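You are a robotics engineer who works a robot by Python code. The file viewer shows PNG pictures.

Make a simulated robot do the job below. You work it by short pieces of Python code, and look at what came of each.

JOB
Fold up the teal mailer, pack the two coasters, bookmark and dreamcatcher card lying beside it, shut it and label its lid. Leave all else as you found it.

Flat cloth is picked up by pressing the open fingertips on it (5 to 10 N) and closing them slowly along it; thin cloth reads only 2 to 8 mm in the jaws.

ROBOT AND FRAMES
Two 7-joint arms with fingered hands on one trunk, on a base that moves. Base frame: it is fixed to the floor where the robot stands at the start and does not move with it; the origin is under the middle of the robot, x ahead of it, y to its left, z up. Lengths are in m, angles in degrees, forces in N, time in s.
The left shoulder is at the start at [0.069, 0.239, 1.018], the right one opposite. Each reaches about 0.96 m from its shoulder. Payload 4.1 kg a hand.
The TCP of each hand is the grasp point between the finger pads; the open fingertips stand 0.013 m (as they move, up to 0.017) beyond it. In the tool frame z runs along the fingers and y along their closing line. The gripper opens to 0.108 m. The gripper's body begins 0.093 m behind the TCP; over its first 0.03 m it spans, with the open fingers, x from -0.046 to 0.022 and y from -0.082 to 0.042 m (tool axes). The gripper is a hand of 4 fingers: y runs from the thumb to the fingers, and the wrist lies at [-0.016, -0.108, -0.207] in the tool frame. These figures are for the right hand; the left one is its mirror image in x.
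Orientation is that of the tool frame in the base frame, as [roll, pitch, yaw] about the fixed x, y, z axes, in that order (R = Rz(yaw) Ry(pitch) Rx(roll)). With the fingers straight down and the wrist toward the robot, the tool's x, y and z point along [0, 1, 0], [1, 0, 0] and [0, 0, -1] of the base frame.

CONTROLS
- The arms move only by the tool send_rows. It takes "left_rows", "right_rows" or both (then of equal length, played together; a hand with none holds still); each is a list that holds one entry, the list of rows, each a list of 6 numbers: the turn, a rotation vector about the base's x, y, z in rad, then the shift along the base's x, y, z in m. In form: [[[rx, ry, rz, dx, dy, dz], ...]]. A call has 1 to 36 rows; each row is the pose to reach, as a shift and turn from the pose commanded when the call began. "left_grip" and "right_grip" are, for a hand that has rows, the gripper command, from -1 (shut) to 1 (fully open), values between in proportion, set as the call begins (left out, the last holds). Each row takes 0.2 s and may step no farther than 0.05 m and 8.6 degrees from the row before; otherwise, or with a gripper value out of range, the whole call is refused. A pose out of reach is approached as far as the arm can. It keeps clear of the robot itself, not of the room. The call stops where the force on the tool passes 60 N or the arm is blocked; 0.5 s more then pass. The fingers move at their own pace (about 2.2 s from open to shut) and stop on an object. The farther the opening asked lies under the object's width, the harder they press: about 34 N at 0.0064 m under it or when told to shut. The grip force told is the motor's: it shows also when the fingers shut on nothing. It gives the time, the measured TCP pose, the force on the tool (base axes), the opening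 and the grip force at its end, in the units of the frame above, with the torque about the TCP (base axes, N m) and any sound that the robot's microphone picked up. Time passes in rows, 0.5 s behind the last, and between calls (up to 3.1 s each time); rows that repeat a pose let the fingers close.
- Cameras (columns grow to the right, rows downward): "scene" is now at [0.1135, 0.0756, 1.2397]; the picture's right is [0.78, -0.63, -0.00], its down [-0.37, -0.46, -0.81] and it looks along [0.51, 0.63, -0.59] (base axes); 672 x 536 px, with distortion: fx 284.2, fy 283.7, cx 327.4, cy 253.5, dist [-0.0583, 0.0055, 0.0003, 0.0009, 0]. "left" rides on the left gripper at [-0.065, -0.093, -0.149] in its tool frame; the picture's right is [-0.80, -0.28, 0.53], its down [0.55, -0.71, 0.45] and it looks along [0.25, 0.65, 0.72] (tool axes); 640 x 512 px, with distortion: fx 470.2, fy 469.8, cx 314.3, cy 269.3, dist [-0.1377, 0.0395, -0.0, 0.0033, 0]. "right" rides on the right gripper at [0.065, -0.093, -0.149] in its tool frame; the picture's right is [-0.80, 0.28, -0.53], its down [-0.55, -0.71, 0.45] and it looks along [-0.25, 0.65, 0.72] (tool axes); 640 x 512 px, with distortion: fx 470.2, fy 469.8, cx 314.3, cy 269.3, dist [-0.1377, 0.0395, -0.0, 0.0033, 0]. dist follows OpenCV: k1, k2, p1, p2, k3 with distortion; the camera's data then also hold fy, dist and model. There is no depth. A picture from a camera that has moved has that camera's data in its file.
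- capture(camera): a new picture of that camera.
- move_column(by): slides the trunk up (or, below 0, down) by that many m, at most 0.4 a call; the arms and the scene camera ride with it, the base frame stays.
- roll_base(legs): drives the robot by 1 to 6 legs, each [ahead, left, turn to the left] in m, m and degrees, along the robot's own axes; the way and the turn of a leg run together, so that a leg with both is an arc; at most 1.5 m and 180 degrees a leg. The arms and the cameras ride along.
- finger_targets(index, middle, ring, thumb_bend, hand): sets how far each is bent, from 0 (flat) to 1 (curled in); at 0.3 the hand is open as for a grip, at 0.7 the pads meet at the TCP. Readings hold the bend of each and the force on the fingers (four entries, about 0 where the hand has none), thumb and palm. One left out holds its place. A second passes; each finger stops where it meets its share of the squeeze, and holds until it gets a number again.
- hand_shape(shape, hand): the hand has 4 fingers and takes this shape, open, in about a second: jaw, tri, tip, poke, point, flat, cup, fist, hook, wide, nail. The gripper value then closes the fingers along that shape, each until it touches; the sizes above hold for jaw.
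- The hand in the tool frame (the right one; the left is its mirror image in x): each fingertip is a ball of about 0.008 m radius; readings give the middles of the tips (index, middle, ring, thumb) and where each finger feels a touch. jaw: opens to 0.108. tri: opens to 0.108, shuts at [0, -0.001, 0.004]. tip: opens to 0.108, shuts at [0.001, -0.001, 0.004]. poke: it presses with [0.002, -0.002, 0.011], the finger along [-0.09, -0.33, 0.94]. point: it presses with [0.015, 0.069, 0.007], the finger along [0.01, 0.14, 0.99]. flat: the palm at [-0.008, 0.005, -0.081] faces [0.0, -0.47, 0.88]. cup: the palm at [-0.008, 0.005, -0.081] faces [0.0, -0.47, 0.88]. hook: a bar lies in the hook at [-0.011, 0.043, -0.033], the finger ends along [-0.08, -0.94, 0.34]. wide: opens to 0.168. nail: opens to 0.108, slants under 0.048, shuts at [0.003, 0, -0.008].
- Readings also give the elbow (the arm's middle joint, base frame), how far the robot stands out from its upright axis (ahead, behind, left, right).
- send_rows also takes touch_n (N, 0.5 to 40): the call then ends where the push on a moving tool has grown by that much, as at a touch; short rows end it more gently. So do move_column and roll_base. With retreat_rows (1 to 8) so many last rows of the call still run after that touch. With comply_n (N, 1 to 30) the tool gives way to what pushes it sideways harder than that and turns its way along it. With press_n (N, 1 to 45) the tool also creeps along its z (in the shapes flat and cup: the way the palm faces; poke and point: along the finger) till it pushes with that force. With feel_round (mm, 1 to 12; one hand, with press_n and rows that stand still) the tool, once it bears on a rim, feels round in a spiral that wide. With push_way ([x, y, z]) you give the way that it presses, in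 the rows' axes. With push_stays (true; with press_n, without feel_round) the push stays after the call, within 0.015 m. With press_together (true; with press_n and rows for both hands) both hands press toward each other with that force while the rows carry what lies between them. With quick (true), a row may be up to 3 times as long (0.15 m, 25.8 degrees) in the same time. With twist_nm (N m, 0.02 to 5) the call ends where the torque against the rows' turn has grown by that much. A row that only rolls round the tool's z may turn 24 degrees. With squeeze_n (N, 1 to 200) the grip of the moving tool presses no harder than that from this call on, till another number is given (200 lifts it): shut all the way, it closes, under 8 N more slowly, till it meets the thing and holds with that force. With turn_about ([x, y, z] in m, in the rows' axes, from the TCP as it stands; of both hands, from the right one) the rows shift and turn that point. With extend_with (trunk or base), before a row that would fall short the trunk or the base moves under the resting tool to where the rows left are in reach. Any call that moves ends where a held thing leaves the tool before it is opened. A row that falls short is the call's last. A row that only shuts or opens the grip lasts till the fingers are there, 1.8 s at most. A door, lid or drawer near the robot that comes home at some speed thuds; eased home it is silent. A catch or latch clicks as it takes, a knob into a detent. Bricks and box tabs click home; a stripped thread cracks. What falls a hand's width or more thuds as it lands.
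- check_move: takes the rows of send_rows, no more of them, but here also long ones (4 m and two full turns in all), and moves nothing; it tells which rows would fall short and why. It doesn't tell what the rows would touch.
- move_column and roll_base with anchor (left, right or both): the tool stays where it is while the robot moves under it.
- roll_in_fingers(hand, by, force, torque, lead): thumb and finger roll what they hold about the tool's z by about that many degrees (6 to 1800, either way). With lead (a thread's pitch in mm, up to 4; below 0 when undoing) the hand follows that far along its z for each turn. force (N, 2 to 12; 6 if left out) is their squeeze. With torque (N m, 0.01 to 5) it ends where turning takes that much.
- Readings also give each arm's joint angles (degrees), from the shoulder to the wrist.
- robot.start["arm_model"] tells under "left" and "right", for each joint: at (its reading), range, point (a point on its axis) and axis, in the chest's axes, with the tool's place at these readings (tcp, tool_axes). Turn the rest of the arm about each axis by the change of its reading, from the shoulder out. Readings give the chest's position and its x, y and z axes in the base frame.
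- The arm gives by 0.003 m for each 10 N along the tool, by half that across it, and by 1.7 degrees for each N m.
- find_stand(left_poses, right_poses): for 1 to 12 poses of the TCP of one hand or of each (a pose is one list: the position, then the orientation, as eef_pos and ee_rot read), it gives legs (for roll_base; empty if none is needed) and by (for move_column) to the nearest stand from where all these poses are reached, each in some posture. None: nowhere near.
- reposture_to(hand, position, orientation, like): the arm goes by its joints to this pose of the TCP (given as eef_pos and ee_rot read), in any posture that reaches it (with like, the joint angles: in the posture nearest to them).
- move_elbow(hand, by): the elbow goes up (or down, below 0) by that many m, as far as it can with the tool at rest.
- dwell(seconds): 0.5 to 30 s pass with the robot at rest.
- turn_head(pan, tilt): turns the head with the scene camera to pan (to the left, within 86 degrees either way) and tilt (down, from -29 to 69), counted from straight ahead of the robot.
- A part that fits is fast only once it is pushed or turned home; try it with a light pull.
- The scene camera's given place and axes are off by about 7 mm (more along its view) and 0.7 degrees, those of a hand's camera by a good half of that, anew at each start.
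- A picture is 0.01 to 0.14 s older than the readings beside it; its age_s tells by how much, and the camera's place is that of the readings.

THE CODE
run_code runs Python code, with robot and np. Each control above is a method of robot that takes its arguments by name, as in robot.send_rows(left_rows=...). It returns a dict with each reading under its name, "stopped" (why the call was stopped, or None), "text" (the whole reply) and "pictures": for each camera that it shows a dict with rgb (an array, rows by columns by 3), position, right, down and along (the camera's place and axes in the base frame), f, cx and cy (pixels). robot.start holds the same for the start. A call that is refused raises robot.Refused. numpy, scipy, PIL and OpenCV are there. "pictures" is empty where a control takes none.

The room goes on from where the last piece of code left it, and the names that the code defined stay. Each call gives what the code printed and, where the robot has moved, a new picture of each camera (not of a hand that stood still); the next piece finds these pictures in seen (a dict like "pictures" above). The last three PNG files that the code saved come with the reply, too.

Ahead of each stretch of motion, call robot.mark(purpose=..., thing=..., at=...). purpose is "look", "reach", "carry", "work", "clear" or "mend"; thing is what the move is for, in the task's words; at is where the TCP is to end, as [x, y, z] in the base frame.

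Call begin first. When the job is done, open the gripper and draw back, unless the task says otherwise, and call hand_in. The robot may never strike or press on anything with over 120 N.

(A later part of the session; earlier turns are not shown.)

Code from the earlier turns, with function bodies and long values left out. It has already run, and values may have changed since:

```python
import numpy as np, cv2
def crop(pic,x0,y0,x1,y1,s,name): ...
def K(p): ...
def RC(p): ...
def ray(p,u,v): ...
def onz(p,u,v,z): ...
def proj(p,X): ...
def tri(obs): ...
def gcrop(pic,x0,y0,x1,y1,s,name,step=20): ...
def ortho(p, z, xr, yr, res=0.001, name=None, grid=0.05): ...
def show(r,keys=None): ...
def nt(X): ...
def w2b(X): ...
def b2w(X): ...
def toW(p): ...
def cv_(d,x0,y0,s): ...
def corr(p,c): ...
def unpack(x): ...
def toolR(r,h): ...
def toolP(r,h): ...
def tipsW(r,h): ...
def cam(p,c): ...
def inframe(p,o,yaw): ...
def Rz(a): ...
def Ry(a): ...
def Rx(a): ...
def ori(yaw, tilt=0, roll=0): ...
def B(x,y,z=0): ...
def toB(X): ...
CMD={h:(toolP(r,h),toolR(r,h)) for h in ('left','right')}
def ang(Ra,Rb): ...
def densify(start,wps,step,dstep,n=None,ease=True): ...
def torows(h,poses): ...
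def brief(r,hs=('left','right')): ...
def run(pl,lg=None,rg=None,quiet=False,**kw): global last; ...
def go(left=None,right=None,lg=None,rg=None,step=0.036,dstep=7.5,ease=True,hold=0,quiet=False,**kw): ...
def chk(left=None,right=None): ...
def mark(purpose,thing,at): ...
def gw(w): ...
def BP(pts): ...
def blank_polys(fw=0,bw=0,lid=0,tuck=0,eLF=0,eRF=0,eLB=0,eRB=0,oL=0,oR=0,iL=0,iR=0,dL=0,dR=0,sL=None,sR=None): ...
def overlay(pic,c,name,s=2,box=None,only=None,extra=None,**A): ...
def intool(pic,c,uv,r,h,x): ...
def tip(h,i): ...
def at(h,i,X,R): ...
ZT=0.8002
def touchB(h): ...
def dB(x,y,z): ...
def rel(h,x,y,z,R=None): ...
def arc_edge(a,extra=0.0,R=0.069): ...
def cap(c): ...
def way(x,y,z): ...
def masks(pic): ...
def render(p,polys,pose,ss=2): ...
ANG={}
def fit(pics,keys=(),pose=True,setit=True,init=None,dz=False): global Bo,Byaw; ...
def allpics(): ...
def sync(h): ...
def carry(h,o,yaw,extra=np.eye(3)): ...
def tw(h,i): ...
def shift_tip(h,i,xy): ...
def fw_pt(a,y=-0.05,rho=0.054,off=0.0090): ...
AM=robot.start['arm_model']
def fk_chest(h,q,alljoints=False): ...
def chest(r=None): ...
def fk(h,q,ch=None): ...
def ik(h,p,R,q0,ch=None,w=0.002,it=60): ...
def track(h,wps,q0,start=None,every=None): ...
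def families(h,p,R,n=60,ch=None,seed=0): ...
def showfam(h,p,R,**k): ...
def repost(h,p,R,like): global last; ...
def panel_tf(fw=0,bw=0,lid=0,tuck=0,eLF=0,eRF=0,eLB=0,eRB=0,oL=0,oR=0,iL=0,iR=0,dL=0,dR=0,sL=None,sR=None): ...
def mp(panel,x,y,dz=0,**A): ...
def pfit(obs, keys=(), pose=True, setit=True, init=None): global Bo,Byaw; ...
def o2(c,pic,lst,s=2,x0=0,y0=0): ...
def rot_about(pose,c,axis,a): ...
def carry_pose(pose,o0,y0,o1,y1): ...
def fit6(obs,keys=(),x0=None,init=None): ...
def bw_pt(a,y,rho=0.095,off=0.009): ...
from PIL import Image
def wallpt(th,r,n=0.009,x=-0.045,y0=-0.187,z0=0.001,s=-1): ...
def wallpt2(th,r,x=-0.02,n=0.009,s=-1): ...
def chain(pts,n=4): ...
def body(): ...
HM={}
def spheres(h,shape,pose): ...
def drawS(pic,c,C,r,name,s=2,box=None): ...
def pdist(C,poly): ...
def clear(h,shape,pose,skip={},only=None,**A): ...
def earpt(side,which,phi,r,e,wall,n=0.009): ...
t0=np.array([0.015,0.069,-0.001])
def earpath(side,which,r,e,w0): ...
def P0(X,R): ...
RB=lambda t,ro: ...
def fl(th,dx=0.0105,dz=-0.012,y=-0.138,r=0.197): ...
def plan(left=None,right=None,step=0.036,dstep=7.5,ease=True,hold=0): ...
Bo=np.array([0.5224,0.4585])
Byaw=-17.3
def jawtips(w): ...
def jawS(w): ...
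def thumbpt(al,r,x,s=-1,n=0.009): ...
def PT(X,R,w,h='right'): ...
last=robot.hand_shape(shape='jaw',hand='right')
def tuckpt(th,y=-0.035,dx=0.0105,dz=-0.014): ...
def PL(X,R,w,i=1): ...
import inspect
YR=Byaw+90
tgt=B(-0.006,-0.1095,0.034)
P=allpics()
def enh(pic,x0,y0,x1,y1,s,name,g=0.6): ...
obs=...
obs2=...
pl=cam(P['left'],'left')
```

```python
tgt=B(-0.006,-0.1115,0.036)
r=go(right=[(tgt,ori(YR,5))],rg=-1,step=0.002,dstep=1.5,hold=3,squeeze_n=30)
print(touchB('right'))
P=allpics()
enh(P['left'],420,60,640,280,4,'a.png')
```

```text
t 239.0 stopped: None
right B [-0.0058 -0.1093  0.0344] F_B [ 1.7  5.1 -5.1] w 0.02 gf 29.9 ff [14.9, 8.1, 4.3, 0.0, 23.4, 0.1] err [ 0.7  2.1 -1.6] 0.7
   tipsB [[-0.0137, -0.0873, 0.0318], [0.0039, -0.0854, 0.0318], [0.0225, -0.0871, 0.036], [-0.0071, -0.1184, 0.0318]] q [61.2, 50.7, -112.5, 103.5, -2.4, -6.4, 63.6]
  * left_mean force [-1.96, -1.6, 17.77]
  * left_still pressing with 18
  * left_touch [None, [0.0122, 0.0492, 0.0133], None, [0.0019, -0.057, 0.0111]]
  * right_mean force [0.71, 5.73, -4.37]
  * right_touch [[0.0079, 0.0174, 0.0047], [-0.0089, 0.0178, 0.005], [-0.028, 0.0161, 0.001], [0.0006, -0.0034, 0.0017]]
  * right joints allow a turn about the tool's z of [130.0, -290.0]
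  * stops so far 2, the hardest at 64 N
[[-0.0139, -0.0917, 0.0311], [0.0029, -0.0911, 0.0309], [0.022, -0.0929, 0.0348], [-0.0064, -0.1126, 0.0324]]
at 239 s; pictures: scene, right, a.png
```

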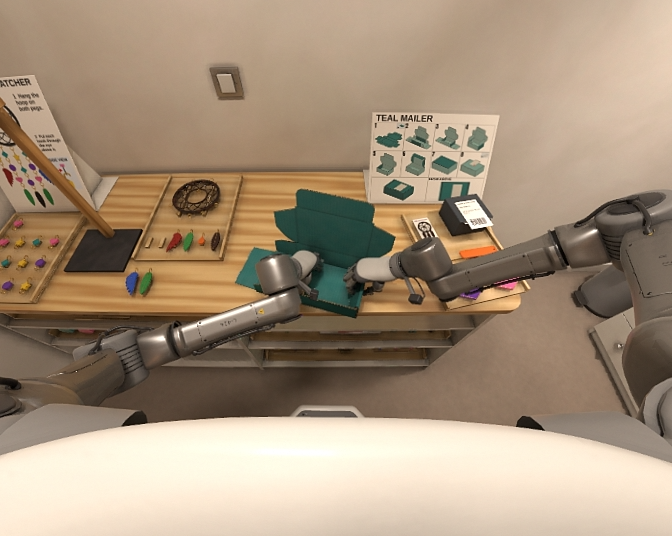

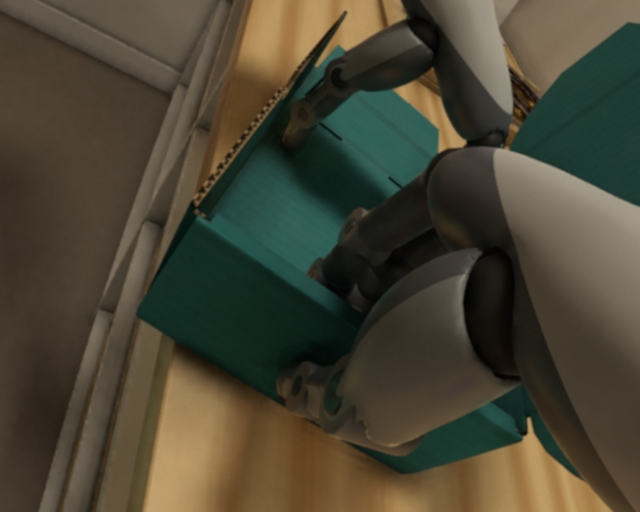

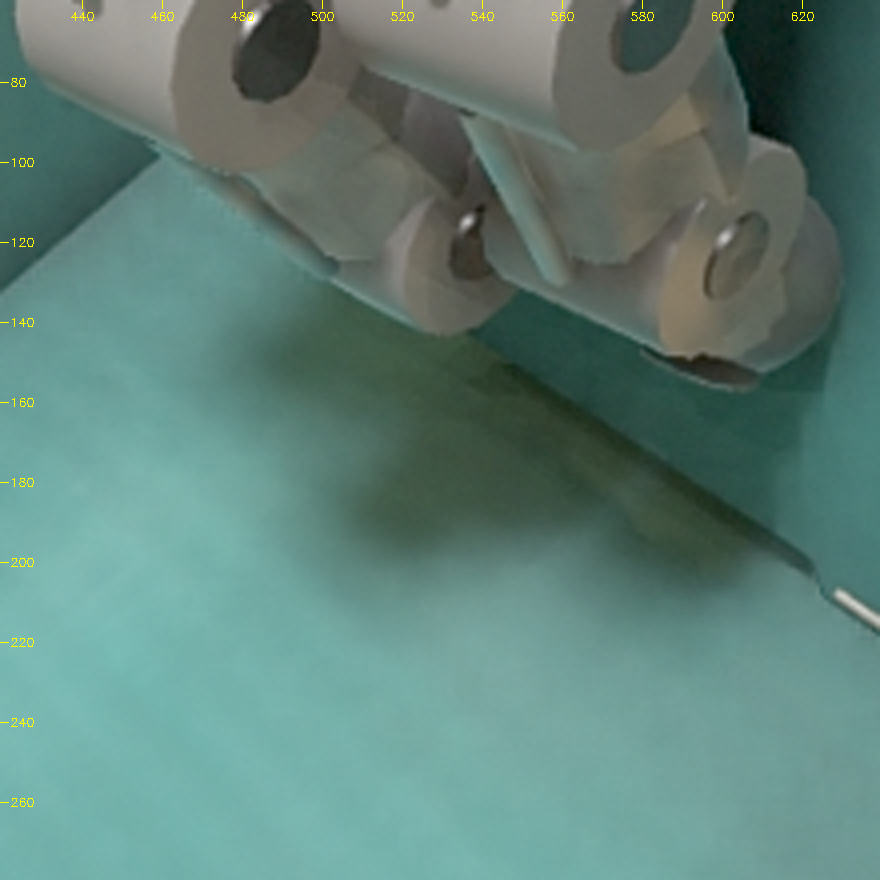

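```python
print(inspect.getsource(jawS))
ANG.update(fw=87,bw=87,oR=89,iR=157,sR=125)
for w,y,z in ((0.036,-0.0975,0.0195),(0.02,-0.104,0.0195),(0.008,-0.11,0.02)):
    HM['j']=jawS(w); pose=(B(-0.006,y,z),ori(YR,0))
    C,r=spheres('right','j',pose); Cb=toB(C)
    print(w,'lowest',np.sort(Cb[:,2]-r)[:6].round(4), toB(pose[0]+jawtips(w)@pose[1].T).round(4).tolist())
    print(clear('right','j',pose,only=('base','oR','iR','bw','fw','lid','dR')))
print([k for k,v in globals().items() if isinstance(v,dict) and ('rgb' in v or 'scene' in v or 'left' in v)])
enh(P['right'],330,0,500,200,5,'b.png')
```

```text
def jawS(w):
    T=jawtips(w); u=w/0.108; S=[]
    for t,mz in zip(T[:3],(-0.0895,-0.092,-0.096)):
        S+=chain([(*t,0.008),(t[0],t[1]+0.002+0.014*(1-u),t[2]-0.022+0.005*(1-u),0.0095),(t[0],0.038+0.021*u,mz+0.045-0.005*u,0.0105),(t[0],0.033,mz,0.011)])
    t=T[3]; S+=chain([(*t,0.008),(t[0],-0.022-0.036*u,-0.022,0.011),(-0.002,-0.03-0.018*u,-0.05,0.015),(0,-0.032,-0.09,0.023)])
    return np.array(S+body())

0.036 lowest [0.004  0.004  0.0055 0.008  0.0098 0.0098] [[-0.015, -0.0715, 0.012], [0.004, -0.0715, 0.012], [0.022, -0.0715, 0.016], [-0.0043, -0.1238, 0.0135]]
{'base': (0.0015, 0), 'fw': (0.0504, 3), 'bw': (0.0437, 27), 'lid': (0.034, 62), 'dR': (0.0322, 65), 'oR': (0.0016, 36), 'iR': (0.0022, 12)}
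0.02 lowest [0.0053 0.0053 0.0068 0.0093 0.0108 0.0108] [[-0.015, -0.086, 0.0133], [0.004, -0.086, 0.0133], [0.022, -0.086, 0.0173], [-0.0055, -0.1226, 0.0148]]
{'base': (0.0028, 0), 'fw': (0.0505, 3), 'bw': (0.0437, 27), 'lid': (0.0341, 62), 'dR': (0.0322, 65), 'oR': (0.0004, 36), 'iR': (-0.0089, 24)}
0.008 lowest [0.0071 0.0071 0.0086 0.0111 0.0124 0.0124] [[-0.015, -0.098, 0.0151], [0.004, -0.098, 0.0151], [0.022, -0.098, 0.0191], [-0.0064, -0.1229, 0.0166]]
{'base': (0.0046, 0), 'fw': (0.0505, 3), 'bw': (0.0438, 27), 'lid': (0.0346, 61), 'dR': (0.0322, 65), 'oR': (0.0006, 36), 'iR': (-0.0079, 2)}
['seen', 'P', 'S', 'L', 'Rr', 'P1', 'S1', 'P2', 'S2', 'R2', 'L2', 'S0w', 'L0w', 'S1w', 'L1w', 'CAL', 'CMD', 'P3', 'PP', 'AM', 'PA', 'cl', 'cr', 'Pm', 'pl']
at 239 s; pictures: b.png
```

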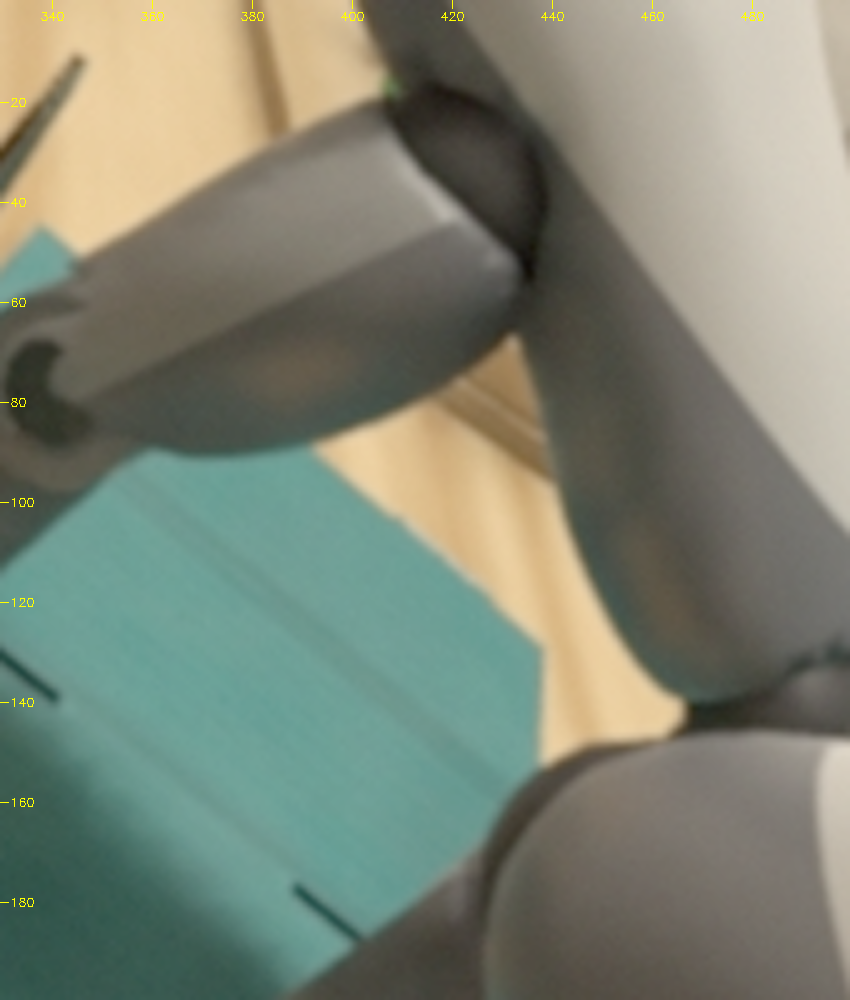

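```python
t1=B(-0.006,-0.1,0.033); t2=B(-0.006,-0.0985,0.019)
mark('work','right inner wall of the teal mailer',B(-0.006,-0.11,0.02))
r=go(right=[(t1,ori(YR,2),0.005),(t2,ori(YR,0),0.006)],rg=gw(0.036))
print(touchB('right'))
P=allpics()
enh(P['left'],420,60,640,320,4,'a.png')
```

```text
t 241.4 stopped: None
right B [-0.0064 -0.0989  0.0185] F_B [-0.  -2.7  0.2] w 0.0361 gf 10.3 ff [1.5, 0.0, 0.1, 0.0, 4.1, 0.0] err [-0.4 -0.3 -0.5] 0.4
   tipsB [[-0.0158, -0.0755, 0.0151], [0.0036, -0.0742, 0.0159], [0.0205, -0.0724, 0.019], [-0.0055, -0.1196, 0.0164]] q [65.5, 45.8, -117.7, 101.9, 1.5, -10.0, 65.2]
  * left_still pressing with 18
  * left_touch [None, [0.0109, 0.0516, 0.0121], None, [0.0014, -0.0569, 0.0117]]
  * right_touch [[0.009, 0.0178, 0.006], None, None, [-0.0013, -0.0144, 0.0017]]
  * right joints allow a turn about the tool's z of [130.0, -300.0]
  * stops so far 2, the hardest at 64 N
[[-0.0153, -0.0811, 0.0125], None, None, [-0.005, -0.1133, 0.0168]]
at 242 s; pictures: scene, right, left, a.png
```

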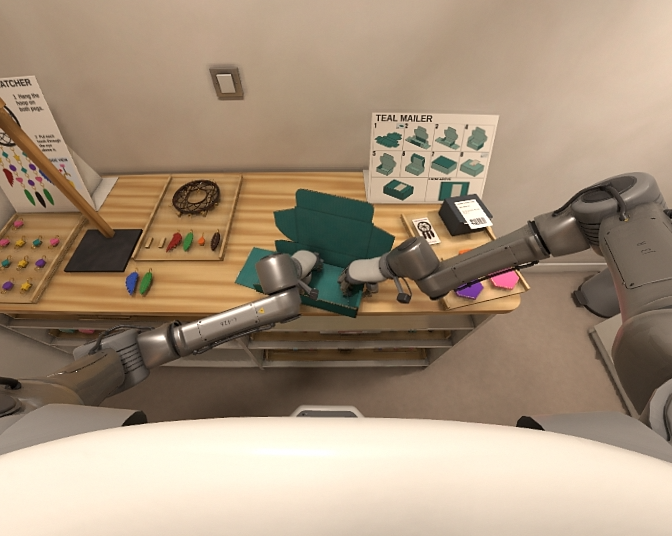

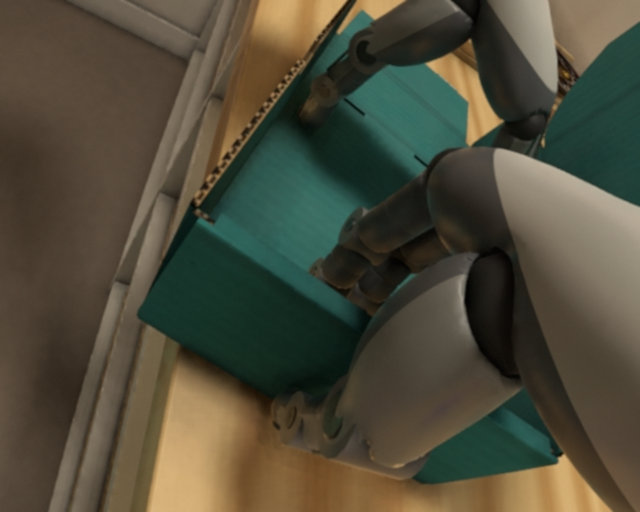

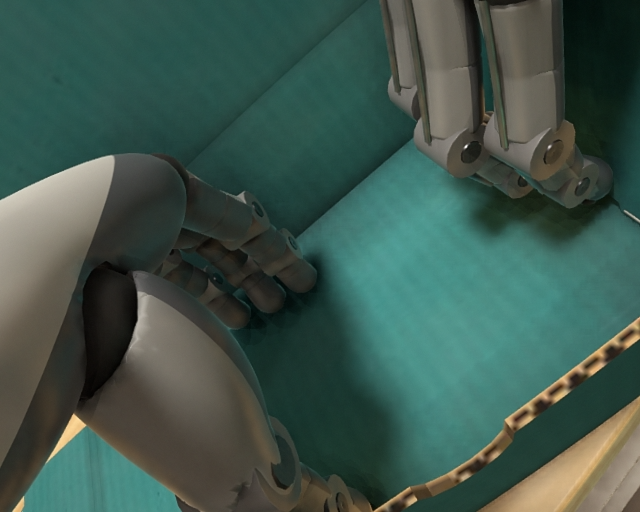

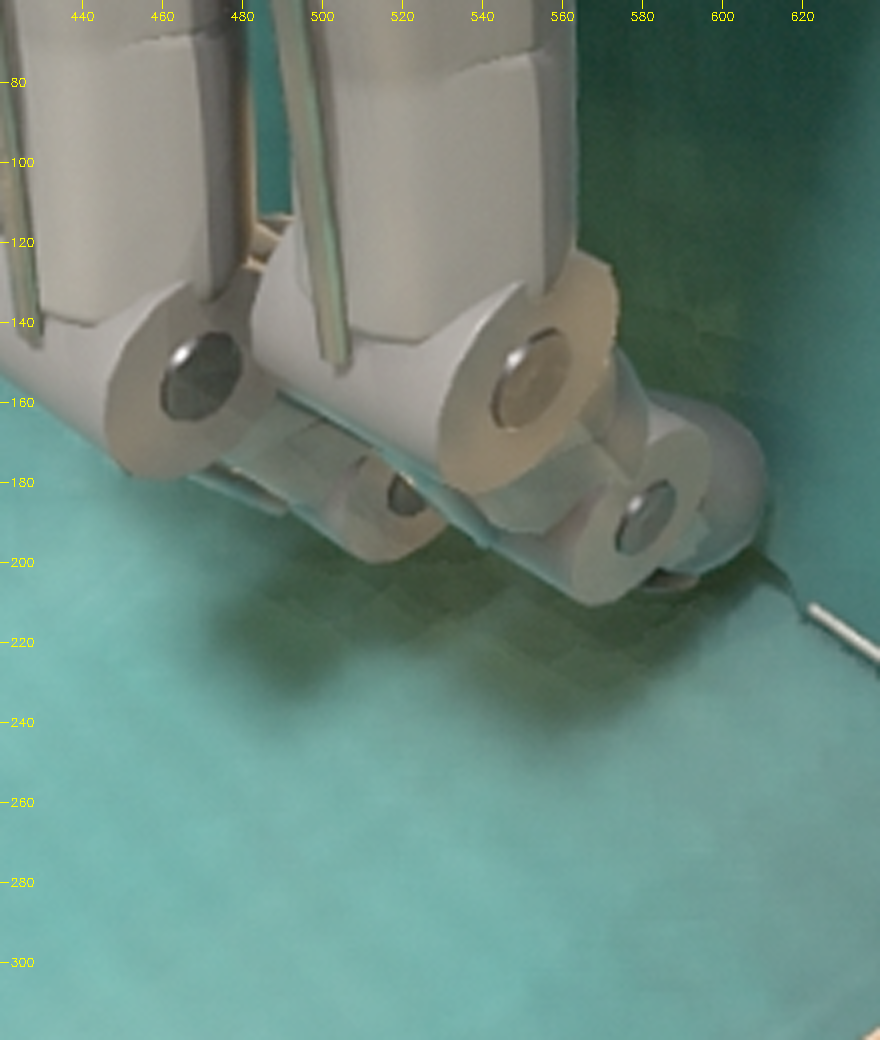

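```python
r=go(right=[(B(-0.006,-0.1095,0.0195),ori(YR,1))],rg=-1,step=0.004,hold=4,squeeze_n=30)
print(touchB('right'))
P=allpics()
enh(P['left'],420,40,640,300,4,'a.png')
```

```text
t 243.9 stopped: None
right B [-0.0063 -0.1122  0.0176] F_B [ 0.7 -1.7 -0.9] w 0.0181 gf 29.4 ff [10.3, 4.0, 0.1, 0.1, 16.4, 0.0] err [-1.  -2.5 -1.9] 0.3
   tipsB [[-0.0137, -0.0993, 0.0148], [0.0044, -0.0981, 0.0158], [0.0208, -0.0977, 0.0188], [-0.0073, -0.1197, 0.0178]] q [64.0, 47.7, -116.8, 102.3, 0.4, -9.0, 64.3]
  * left_mean force [-4.05, -3.29, 17.36]
  * left_still pressing with 18
  * left_touch [None, [0.011, 0.0521, 0.0122], None, [0.0019, -0.0571, 0.0114]]
  * right_mean force [1.15, 6.62, 0.03]
  * right_touch [[0.0069, 0.0078, 0.0018], [-0.0098, 0.0085, 0.0025], None, [0.0009, -0.0011, 0.0]]
  * right joints allow a turn about the tool's z of [130.0, -290.0]
  * heard click, click
  * stops so far 2, the hardest at 64 N
[[-0.0132, -0.1043, 0.0159], [0.0035, -0.1036, 0.0153], None, [-0.0072, -0.1133, 0.0176]]
at 244 s; pictures: scene, right, left, a.png
```

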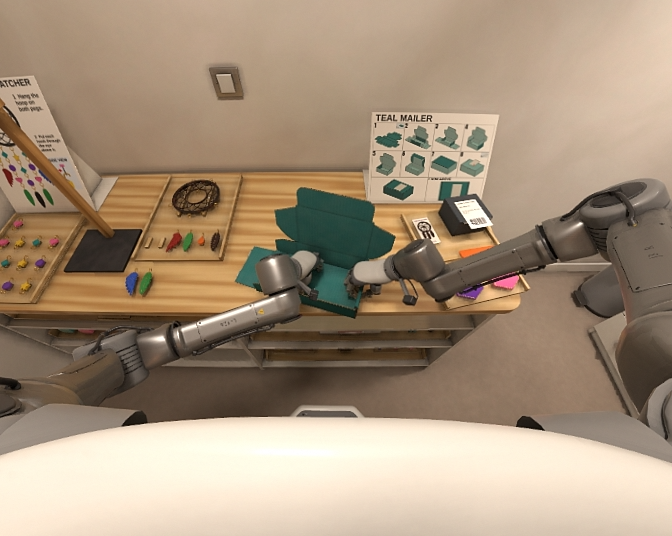

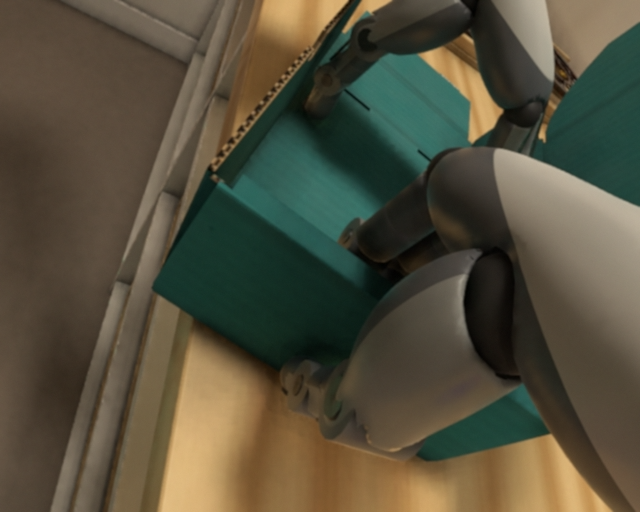

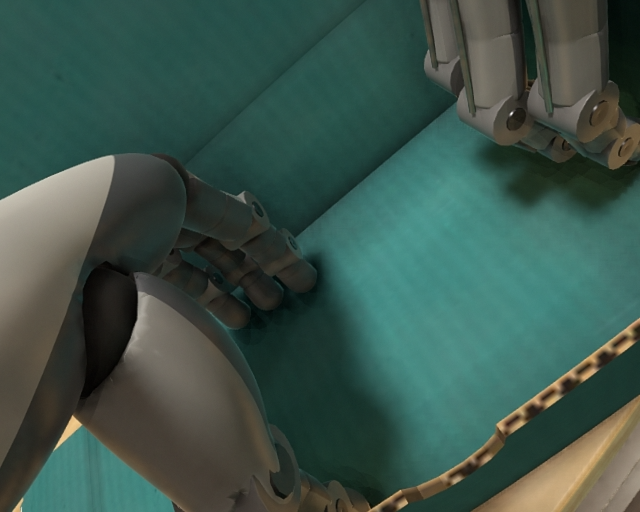

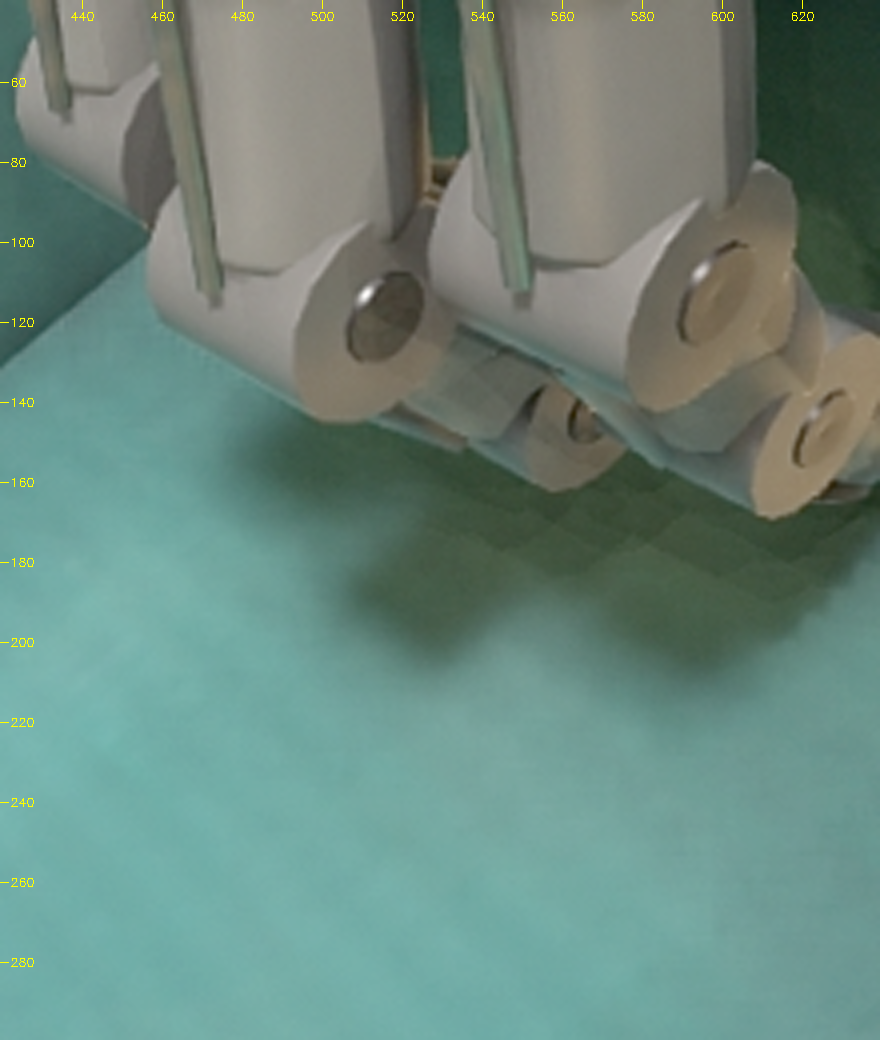

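```python
print(HM['point'].round(3)[:45].tolist()); print(t0)
print(last['left_fingertips'] if 'left_fingertips' in last else [k for k in last])
sync('left')
print(toB(CMD['left'][0]),toB(CMD['right'][0]))
```

```text
[[0.015, 0.069, -0.001, 0.008], [0.015, 0.068, -0.008, 0.008], [0.015, 0.067, -0.016, 0.009], [0.015, 0.066, -0.023, 0.01], [0.015, 0.066, -0.023, 0.01], [0.014, 0.063, -0.032, 0.01], [0.014, 0.061, -0.042, 0.01], [0.013, 0.058, -0.051, 0.01], [0.013, 0.058, -0.051, 0.01], [0.012, 0.05, -0.064, 0.011], [0.012, 0.042, -0.077, 0.011], [0.011, 0.034, -0.09, 0.011], [-0.009, 0.034, -0.092, 0.011], [-0.009, 0.033, -0.074, 0.011], [-0.01, 0.031, -0.056, 0.011], [-0.01, 0.03, -0.038, 0.011], [-0.01, 0.03, -0.038, 0.011], [-0.01, 0.021, -0.038, 0.011], [-0.01, 0.011, -0.038, 0.01], [-0.01, 0.002, -0.038, 0.01], [-0.01, 0.002, -0.038, 0.01], [-0.01, -0.001, -0.046, 0.009], [-0.011, -0.004, -0.053, 0.009], [-0.011, -0.007, -0.061, 0.008], [-0.028, 0.03, -0.096, 0.011], [-0.028, 0.029, -0.079, 0.011], [-0.028, 0.027, -0.062, 0.011], [-0.028, 0.026, -0.045, 0.011], [-0.028, 0.026, -0.045, 0.011], [-0.028, 0.017, -0.045, 0.011], [-0.028, 0.009, -0.045, 0.01], [-0.028, 0.0, -0.045, 0.01], [-0.028, 0.0, -0.045, 0.01], [-0.028, -0.004, -0.052, 0.009], [-0.028, -0.007, -0.06, 0.009], [-0.028, -0.011, -0.067, 0.008], [0.01, 0.035, -0.028, 0.008], [0.011, 0.026, -0.027, 0.009], [0.012, 0.017, -0.025, 0.01], [0.013, 0.008, -0.024, 0.011], [0.013, 0.008, -0.024, 0.011], [0.011, -0.001, -0.029, 0.013], [0.01, -0.009, -0.035, 0.014], [0.008, -0.018, -0.04, 0.016], [0.008, -0.018, -0.04, 0.016]]
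[ 0.015  0.069 -0.001]
[[-0.008, 0.0494, 0.0044], [0.0098, 0.0533, 0.004], [0.028, 0.0494, 0.0002], [0.0064, -0.0499, 0.0021]]
[-0.0033  0.0412  0.0101] [-0.006  -0.1095  0.0195]
at 244 s; pictures: none, as the robot has not moved
```

```python
Bo_old,Byaw_old=Bo.copy(),Byaw
Bo=np.array([0.523,0.445]);Byaw=17.0;YL=Byaw-90;YR=Byaw+90
ANG.update(fw=89,bw=89,oR=90,iR=180,sR=90,eRF=90,eRB=90,oL=0,iL=0,sL=0,eLF=0,eLB=0,dL=7,dR=0,lid=3,tuck=0)
def P0L(X,R): return (np.asarray(X)-R@(t0*[-1,1,1]),R)
def hh(shapeL,poseL,shapeR,poseR,SL=None,SR=None):
    C1,r1=spheres('left',shapeL,poseL);C2,r2=spheres('right',shapeR,poseR)
    D=np.linalg.norm(C1[:,None]-C2[None],axis=2)-r1[:,None]-r2[None]; i,j=np.unravel_index(D.argmin(),D.shape); return round(float(D.min()),3),int(i),int(j)
def bench(h,shape,pose):
    C,r=spheres(h,shape,pose); dx=np.maximum(0.4455-C[:,0],0); dz=np.maximum(C[:,2]-ZT,0); d=np.hypot(dx,dz)-r; return round(float(d.min()),3),int(d.argmin())
def low(d,th=0.012): return {k:v for k,v in d.items() if v[0]<th}
HM['hold']=jawS(0.08)
holdA=(B(-0.002,-0.036,0.016),ori(YR,0)); holdB=(B(-0.002,-0.041,0.016),ori(Byaw+8,0))
print('holdA',low(clear('right','hold',holdA),0.02)); print('holdB',low(clear('right','hold',holdB),0.02))
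HM['j']=jawS(0.085)
print('prefold')
for th,r,tl in [(-35,0.055,68),(0,0.052,68),(30,0.05,66),(60,0.048,62),(90,0.046,56),(115,0.046,48),(135,0.046,42)]:
    X=wallpt2(th,r,x=-0.045 if th<40 else -0.03,s=1); ps=PT(X,ori(YL,tl),0.085,'left')
    print(th,toB(X).round(3),low(clear('left','j',ps,iL=max(th,0),sL=0.7*max(th,0))),bench('left','j',ps),hh('j',ps,'hold',holdA),hh('j',ps,'hold',holdB))
print('ears')
for wh,lst in (('F',[(-15,-23,0),(0,-23,0),(30,-22,0),(60,-20,0),(90,-18,0),(120,-15,0),(145,-12,0),(165,-12,0)]),('B',[(-15,-23,24),(0,-23,24),(30,-22,22),(60,-20,18),(90,-18,14),(120,-15,12),(145,-12,10),(165,-12,10)])):
    for ph,tl,ro in lst:
        X,A=earpt('L',wh,ph,0.044,0.047,89); A['eL'+wh]=max(ph,0); ps=P0L(X,ori(YL,tl,ro))
        print(wh,ph,toB(X).round(3),low(clear('left','point',ps,iL=68,sL=50,**A)),hh('point',ps,'hold',holdA),hh('point',ps,'hold',holdB))
print('roll')
for al,r,x,tl,w in [(12,0.055,-0.056,68,0.108),(45,0.045,-0.035,62,0.108),(87,0.035,-0.008,55,0.108),(88,0.035,-0.008,49,0.03),(88,0.035,-0.008,25,0.03),(88,0.035,-0.006,3,0.03),(88,0.017,-0.006,0,0.036)]:
    HM['j']=jawS(w); X=thumbpt(al,r,x,1); ps=PT(X,ori(YL,tl),w,'left')
    print(al,tl,toB(X).round(3),low(clear('left','j',ps,oL=al,iL=68,sL=50,eLF=88,eLB=88)),hh('j',ps,'hold',holdA),hh('j',ps,'hold',holdB))
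Bo,Byaw=Bo_old.copy(),Byaw_old;YL=Byaw-90;YR=Byaw+90
```

```text
holdA {'base': (-0.0014, 0), 'eFR': (0.0158, 39), 'eBR': (0.0145, 39), 'oR': (0.0163, 39), 'iR': (0.0098, 39)}
holdB {'base': (-0.0014, 0), 'fw': (0.0136, 39), 'bw': (0.0093, 31), 'lid': (0.0093, 31)}
prefold
-35 [-0.045  0.229 -0.041] {'eFL': (0.0101, 0), 'iL': (0.0109, 42)} (0.025, 36) (0.157, 12, 6) (0.181, 0, 70)
0 [-0.045  0.242 -0.008] {'iL': (-0.0072, 38)} (0.028, 36) (0.17, 12, 7) (0.177, 0, 70)
30 [-0.045  0.237  0.021] {'iL': (0.0004, 36)} (0.033, 36) (0.168, 12, 7) (0.161, 0, 70)
60 [-0.03   0.22   0.042] {'iL': (0.0003, 36)} (0.037, 36) (0.15, 12, 7) (0.139, 0, 70)
90 [-0.03   0.195  0.053] {'iL': (0.0, 36)} (0.045, 36) (0.122, 12, 9) (0.108, 0, 70)
115 [-0.03   0.173  0.053] {'iL': (-0.0002, 36)} (0.045, 36) (0.088, 12, 9) (0.082, 0, 70)
135 [-0.03   0.157  0.046] {'iL': (-0.0004, 36)} (0.038, 36) (0.061, 12, 9) (0.068, 3, 70)
ears
F -15 [-0.096  0.154  0.045] {'eFL': (0.01, 3)} (0.134, 7, 7) (0.104, 48, 70)
F 0 [-0.084  0.158  0.045] {'eFL': (-0.0018, 3)} (0.131, 6, 7) (0.109, 48, 70)
F 30 [-0.06   0.156  0.046] {'eFL': (-0.0044, 3), 'iL': (0.0114, 39)} (0.121, 6, 7) (0.116, 48, 70)
F 60 [-0.039  0.142  0.046] {'eFL': (-0.0054, 3)} (0.103, 5, 7) (0.114, 11, 70)
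F 90 [-0.028  0.12   0.046] {'eFL': (-0.0045, 3)} (0.08, 3, 7) (0.103, 11, 70)
F 120 [-0.03   0.095  0.046] {'eFL': (-0.0027, 3)} (0.057, 3, 7) (0.086, 11, 70)
F 145 [-0.041  0.078  0.046] {'eFL': (-0.0014, 2)} (0.046, 3, 7) (0.07, 11, 70)
F 165 [-0.054  0.068  0.046] {'fw': (0.0107, 3), 'eFL': (-0.001, 2)} (0.045, 3, 7) (0.055, 11, 70)
B -15 [0.096 0.154 0.045] {'eBL': (0.0006, 5), 'dL': (-0.0126, 48)} (0.118, 7, 31) (0.153, 7, 7)
B 0 [0.084 0.158 0.045] {'eBL': (-0.0104, 3), 'dL': (-0.0179, 54), 'iL': (0.0085, 39)} (0.118, 7, 31) (0.155, 7, 9)
B 30 [0.06  0.156 0.046] {'eBL': (-0.0091, 3), 'dL': (-0.0149, 60), 'iL': (0.0091, 39)} (0.112, 7, 31) (0.153, 7, 9)
B 60 [0.039 0.142 0.046] {'eBL': (-0.0067, 3), 'dL': (-0.0027, 26)} (0.099, 6, 31) (0.139, 48, 70)
B 90 [0.028 0.12  0.046] {'eBL': (-0.0036, 2), 'dL': (0.0001, 27)} (0.078, 5, 31) (0.12, 7, 48)
B 120 [0.03  0.095 0.046] {'lid': (0.0045, 60), 'eBL': (-0.001, 2), 'dL': (-0.0022, 31)} (0.055, 3, 31) (0.098, 7, 48)
B 145 [0.041 0.078 0.046] {'lid': (-0.0134, 60), 'eBL': (0.0, 0), 'dL': (-0.0141, 63)} (0.04, 3, 31) (0.082, 3, 7)
B 165 [0.054 0.068 0.046] {'bw': (0.0108, 15), 'lid': (-0.0114, 61), 'eBL': (0.0, 0), 'dL': (-0.0134, 64)} (0.035, 3, 31) (0.071, 3, 7)
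roll
12 68 [-0.056  0.169  0.004] {'oL': (-0.0063, 38), 'iL': (-0.0038, 39)} (0.104, 24, 7) (0.089, 0, 70)
45 62 [-0.035  0.151  0.026] {'oL': (0.0004, 36), 'iL': (0.0053, 41)} (0.081, 12, 10) (0.066, 0, 70)
87 55 [-0.008  0.124  0.035] {'eFL': (0.0015, 36), 'eBL': (0.0085, 36), 'oL': (0.0, 36)} (0.043, 12, 48) (0.058, 0, 70)
88 49 [-0.008  0.123  0.036] {'eFL': (0.0009, 36), 'eBL': (0.0082, 36), 'oL': (0.0, 36), 'iL': (-0.0092, 14)} (0.056, 12, 19) (0.104, 24, 9)
88 25 [-0.008  0.123  0.036] {'eFL': (0.0009, 36), 'eBL': (0.0082, 36), 'oL': (0.0, 36), 'iL': (-0.0091, 17)} (0.041, 15, 19) (0.086, 7, 70)
88 3 [-0.006  0.123  0.036] {'eFL': (0.0008, 36), 'eBL': (0.0066, 36), 'oL': (0.0, 36), 'iL': (-0.0095, 31)} (0.025, 18, 19) (0.065, 31, 48)
88 0 [-0.006  0.123  0.018] {'base': (0.0057, 0), 'eFL': (0.0002, 36), 'eBL': (0.006, 36), 'oL': (0.0, 36), 'iL': (-0.0114, 10)} (0.014, 19, 19) (0.059, 31, 9)
at 244 s; pictures: none, as the robot has not moved
```

```python
Bo=np.array([0.523,0.445]);Byaw=17.0;YL=Byaw-90;YR=Byaw+90
def earpose(wh,ph,R,r=0.046,e=0.045,A0={}):
    key='e'+wh+'L'; n=0.009
    for it in range(5):
        X,A=earpt('L',wh,ph,r,e,89,n); ps=P0L(X,R)
        d=clear('left','point',ps,only=(key,),**A)[key][0]
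        if abs(d)<3e-4: break
        n-=d
    return ps,X,A
def score(wh,ph,R):
    ps,X,A=earpose(wh,ph,R); A['eL'+wh]=max(ph,0)
    d=clear('left','point',ps,iL=68,sL=50,only=('lid','dL','iL','fw','bw','tuck'),**A); k=min(d,key=lambda k:d[k][0])
    return d[k][0],k,hh('point',ps,'hold',holdA)[0]
for yo in (0,30,50,70,90):
  for wh in 'B':
    best=[]
    for tl in (-30,-20,-10,0,10):
        for ro in (-10,0,10,20,30):
            R=ori(YL+yo,tl,ro); sc=[score(wh,ph,R) for ph in (-15,0,40,90,130,162)]
            best.append((min(min(s[0],s[2]) for s in sc),tl,ro,[(round(s[0],3),s[1]) for s in sc]))
    best.sort(key=lambda b:-b[0])
    for b in best[:2]: print(yo,wh,b)
Bo,Byaw=Bo_old.copy(),Byaw_old;YL=Byaw-90;YR=Byaw+90
```

```text
0 B (-0.004, -10, 30, [(-0.004, 'dL'), (0.001, 'dL'), (-0.003, 'iL'), (0.015, 'dL'), (0.013, 'dL'), (-0.003, 'dL')])
0 B (-0.0092, 0, 30, [(0.011, 'dL'), (0.007, 'iL'), (-0.008, 'iL'), (0.001, 'iL'), (0.007, 'dL'), (-0.009, 'dL')])
30 B (-0.0067, 0, 20, [(-0.006, 'dL'), (-0.007, 'iL'), (-0.006, 'iL'), (0.01, 'iL'), (0.022, 'dL'), (0.007, 'dL')])
30 B (-0.0068, 0, 10, [(-0.006, 'iL'), (-0.007, 'iL'), (-0.005, 'iL'), (0.009, 'iL'), (0.013, 'dL'), (-0.003, 'dL')])
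50 B (-0.0023, 0, 0, [(-0.001, 'iL'), (-0.002, 'iL'), (-0.001, 'iL'), (0.018, 'iL'), (0.018, 'dL'), (0.003, 'dL')])
50 B (-0.0079, -10, 0, [(0.003, 'dL'), (-0.0, 'dL'), (0.008, 'dL'), (0.011, 'dL'), (0.007, 'dL'), (-0.008, 'dL')])
70 B (0.0031, -10, -10, [(0.01, 'dL'), (0.009, 'dL'), (0.01, 'iL'), (0.025, 'iL'), (0.017, 'dL'), (0.003, 'dL')])
70 B (0.0011, 0, -10, [(0.003, 'iL'), (0.001, 'iL'), (0.004, 'iL'), (0.016, 'iL'), (0.025, 'fw'), (0.013, 'bw')])
90 B (0.0032, -20, -10, [(0.003, 'dL'), (0.005, 'dL'), (0.004, 'dL'), (0.022, 'dL'), (0.022, 'lid'), (0.007, 'lid')])
90 B (-0.001, -10, -10, [(-0.001, 'dL'), (0.002, 'dL'), (0.013, 'iL'), (0.03, 'fw'), (0.026, 'fw'), (0.012, 'bw')])
at 244 s; pictures: none, as the robot has not moved
```

```python
def rowsof(h,wps,step=0.036,dstep=7.5,ease=True,start=None):
    st=start or CMD[h]; n=None
    while True:
        ps=densify(st,wps,step,dstep,n,ease)
        if all(np.linalg.norm(a[0]-b[0])<0.049 and ang(a[1],b[1])<8.4 for a,b in zip([st]+ps[:-1],ps)): return ps
        n=len(ps)+1
def both(Lr,Rr_,dl=0,dr=0):
    Lr=[CMD['left']]*dl+list(Lr); Rr_=[CMD['right']]*dr+list(Rr_); n=max(len(Lr),len(Rr_))
    return {'left':Lr+[Lr[-1]]*(n-len(Lr)),'right':Rr_+[Rr_[-1]]*(n-len(Rr_))}
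o1=np.array([0.523,0.445]);y1=17.0
o0=Bo.copy();y0=Byaw
Bo,Byaw=o1.copy(),y1;YL=Byaw-90;YR=Byaw+90
hov=PT(B(-0.045,0.30,0.02),ori(YL,64),0.085,'left')
mid=(B(-0.05,0.17,0.15),ori(YL+22,28))
Bo,Byaw=o0.copy(),y0
up=(CMD['left'][0]+[0,0,0.095],CMD['left'][1])
Lr=rowsof('left',[up,mid,hov],0.04)
K=9; ss=(1-np.cos(np.pi*np.arange(1,K+1)/K))/2
boxp=[(o0+(o1-o0)*s,y0+(y1-y0)*s) for s in ss]
Rr_=[carry_pose((CMD['right'][0]+[0,0,0.0005],CMD['right'][1]),o0,y0,o,y) for o,y in boxp]
dr=5; pl=both(Lr,Rr_,dr=dr); HM['j']=jawS(0.085)
for i,(a,b) in enumerate(zip(pl['left'],pl['right'])):
    Bo,Byaw=(o0,y0) if i<dr else boxp[min(i-dr,K-1)]
    print(i,a[0].round(3),low(clear('left','j',a),0.025),bench('left','j',a)[0])
Bo,Byaw=o0.copy(),y0
q=track('left',[up,mid,hov],last['left_joint angles'],start=CMD['left'])
q=track('right',[Rr_[-1]],last['right_joint angles'],start=CMD['right'])
print(robot.check_move(left_rows=[torows('left',pl['left'])],right_rows=[torows('right',pl['right'])])['text'])
```

```text
0 [0.538 0.501 0.834] {'base': (0.0173, 0), 'fw': (0.0107, 39), 'bw': (0.0096, 27), 'lid': (0.0098, 31)} 0.02
1 [0.538 0.501 0.877] {'fw': (0.0148, 36), 'bw': (0.0164, 24), 'lid': (0.0083, 31)} 0.063
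2 [0.538 0.501 0.905] {'lid': (0.0073, 31)} 0.091
3 [0.53  0.506 0.919] {'lid': (0.0167, 27)} 0.1
4 [0.509 0.52  0.93 ] {} 0.108
5 [0.481 0.54  0.94 ] {} 0.113
6 [0.454 0.562 0.946] {} 0.118
7 [0.432 0.583 0.95 ] {} 0.121
8 [0.421 0.601 0.95 ] {} 0.12
9 [0.413 0.619 0.944] {} 0.113
10 [0.406 0.637 0.935] {} 0.102
11 [0.399 0.655 0.92 ] {} 0.088
12 [0.395 0.673 0.902] {} 0.072
13 [0.393 0.691 0.88 ] {} 0.056
14 [0.392 0.701 0.867] {} 0.049
[-0.003  0.041  0.105] [ 27.  32. -59. 118.  10. -75.  51.] err 0.0000 elbow [0.27 0.85 1.05] wrist [0.44 0.56 1.11]
[-0.136  0.1    0.15 ] [ -0.  61. -51. 132.  -0. -18.  37.] err 0.0000 elbow [0.1  1.01 1.13] wrist [0.32 0.75 1.08]
[-0.197  0.195  0.067] [  2.  55. -57.  79.   3.  72.  27.] err 0.0000 elbow [0.11 0.98 1.1 ] wrist [0.34 0.93 0.86]
[ 0.051 -0.112  0.02 ] [  75.   37. -129.   77.   -0.   30.   52.] err 0.0000 elbow [0.45 0.07 1.28] wrist [0.6  0.24 1.03]
every row is in reach
left fingertips at the last pose, as now bent (base frame): [[0.104, 0.773, 0.907], [0.118, 0.783, 0.91], [0.129, 0.799, 0.909], [0.084, 0.818, 0.819]]
right fingertips at the last pose, as now bent (base frame): [[0.363, 0.529, 0.819], [0.376, 0.54, 0.82], [0.388, 0.552, 0.823], [0.38, 0.516, 0.821]]
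at 244 s; pictures: scene
```

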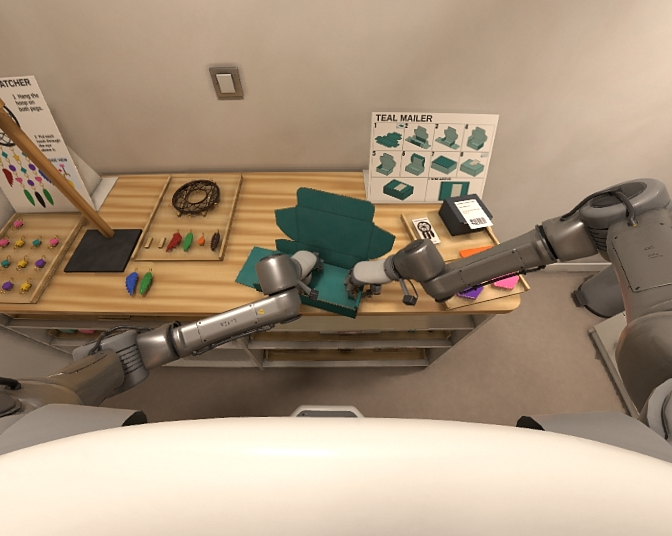

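```python
print(AM['left']['range'])
up=(CMD['left'][0]+dB(-0.006,0,0.095),CMD['left'][1])
Lr=rowsof('left',[up,mid,hov],0.04)
pl=both(Lr,Rr_,dr=5)
mark('carry','teal mailer (turn it so the left wing overhangs)',Rr_[-1][0])
r=run(pl,quiet=True,squeeze_n=25)
Bo,Byaw=o1.copy(),y1;YL=Byaw-90;YR=Byaw+90
brief(r)
P=allpics()
for c in P: overlay(P[c],c,c+'.png',2,**ANG)
```

```text
[[-66.0, 170.0], [-23.0, 147.0], [-147.0, 147.0], [2.0, 144.0], [-164.0, 164.0], [-115.0, 115.0], [-172.0, 172.0]]
t 248.1 stopped: None
left B [-0.0524  0.2852  0.0639] F_B [ 0.4  0.7 -0.1] w 0.0829 gf 0.1 ff [0.0, 0.0, 0.0, 0.0, 0.0, 0.0] err [-2.8  1.9 -3.2] 1.1
   tipsB [[-0.06, 0.2589, 0.106], [-0.0431, 0.259, 0.1065], [-0.024, 0.2627, 0.1076], [-0.0465, 0.306, 0.0184]] q [1.7, 56.3, -58.8, 80.5, 3.9, 70.4, 25.9]
right B [-0.0058 -0.1088  0.0208] F_B [ 0.3 -0.8 -0.9] w 0.0109 gf 25.1 ff [11.4, 6.2, 1.5, 0.0, 19.2, 0.1] err [-0.   0.7  0.8] 0.2
   tipsB [[-0.0152, -0.0975, 0.0172], [0.0043, -0.0975, 0.0193], [0.0218, -0.0967, 0.022], [-0.007, -0.117, 0.0197]] q [75.0, 38.5, -128.8, 79.1, -1.3, 28.9, 52.2]
  * right_touch [[0.0092, 0.0074, 0.0042], [-0.0104, 0.0068, 0.002], [-0.0267, 0.0061, -0.001], [0.0013, -0.0036, 0.0008]]
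  * left joints allow a turn about the tool's z of [360.0, -230.0]
  * right joints allow a turn about the tool's z of [200.0, -260.0]
  * stops so far 2, the hardest at 64 N
Traceback (most recent call last):
  File "code142", line 10, in <module>
    for c in P: overlay(P[c],c,c+'.png',2,**ANG)
                ~~~~~~~^^^^^^^^^^^^^^^^^^^^^^^^^
  File "code14", line 38, in overlay
    uv=(proj(p,seg[ok])-[x0,y0]+.5)*s
        ~~~~^^^^^^^^^^^
  File "code2", line 14, in proj
    uv,_=cv2.projectPoints(c.reshape(-1,1,3),np.zeros(3),np.zeros(3),K(p),np.array(p['dist'],float))
                                                                     ~^^^
TypeError: 'int' object is not callable
at 248 s; pictures: scene, right, left
```

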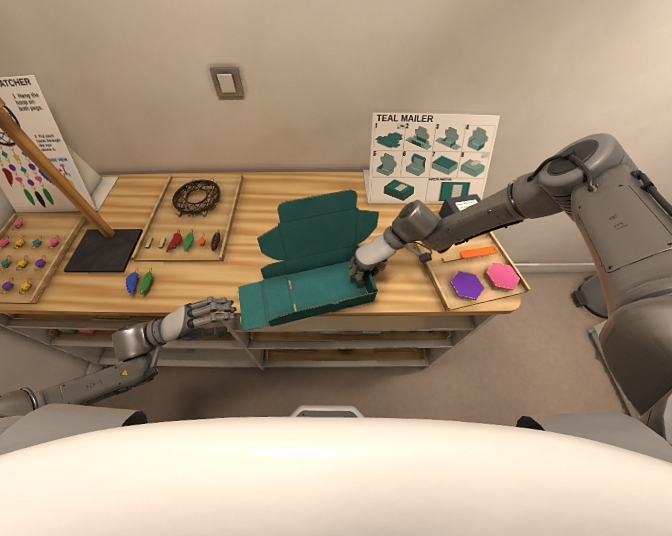

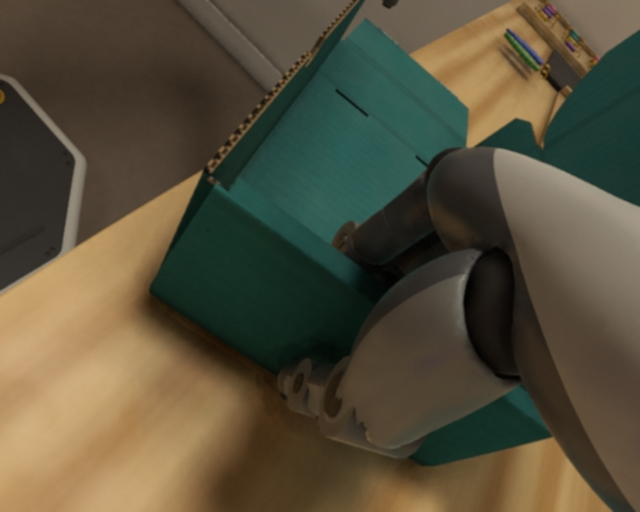

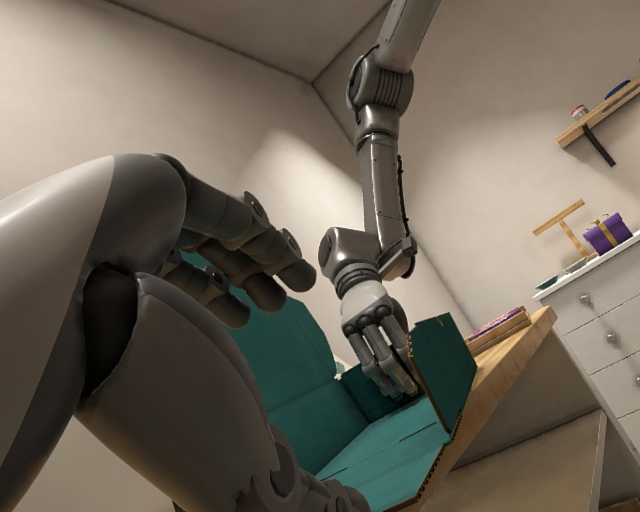

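```python
def K(p): return np.array([[p['f'],0,p['cx']],[0,p['fy'],p['cy']],[0,0,1.]])
for c in P: overlay(P[c],c,c+'.png',2,**ANG)
```

```text
at 248 s; pictures: scene.png, left.png, right.png
```

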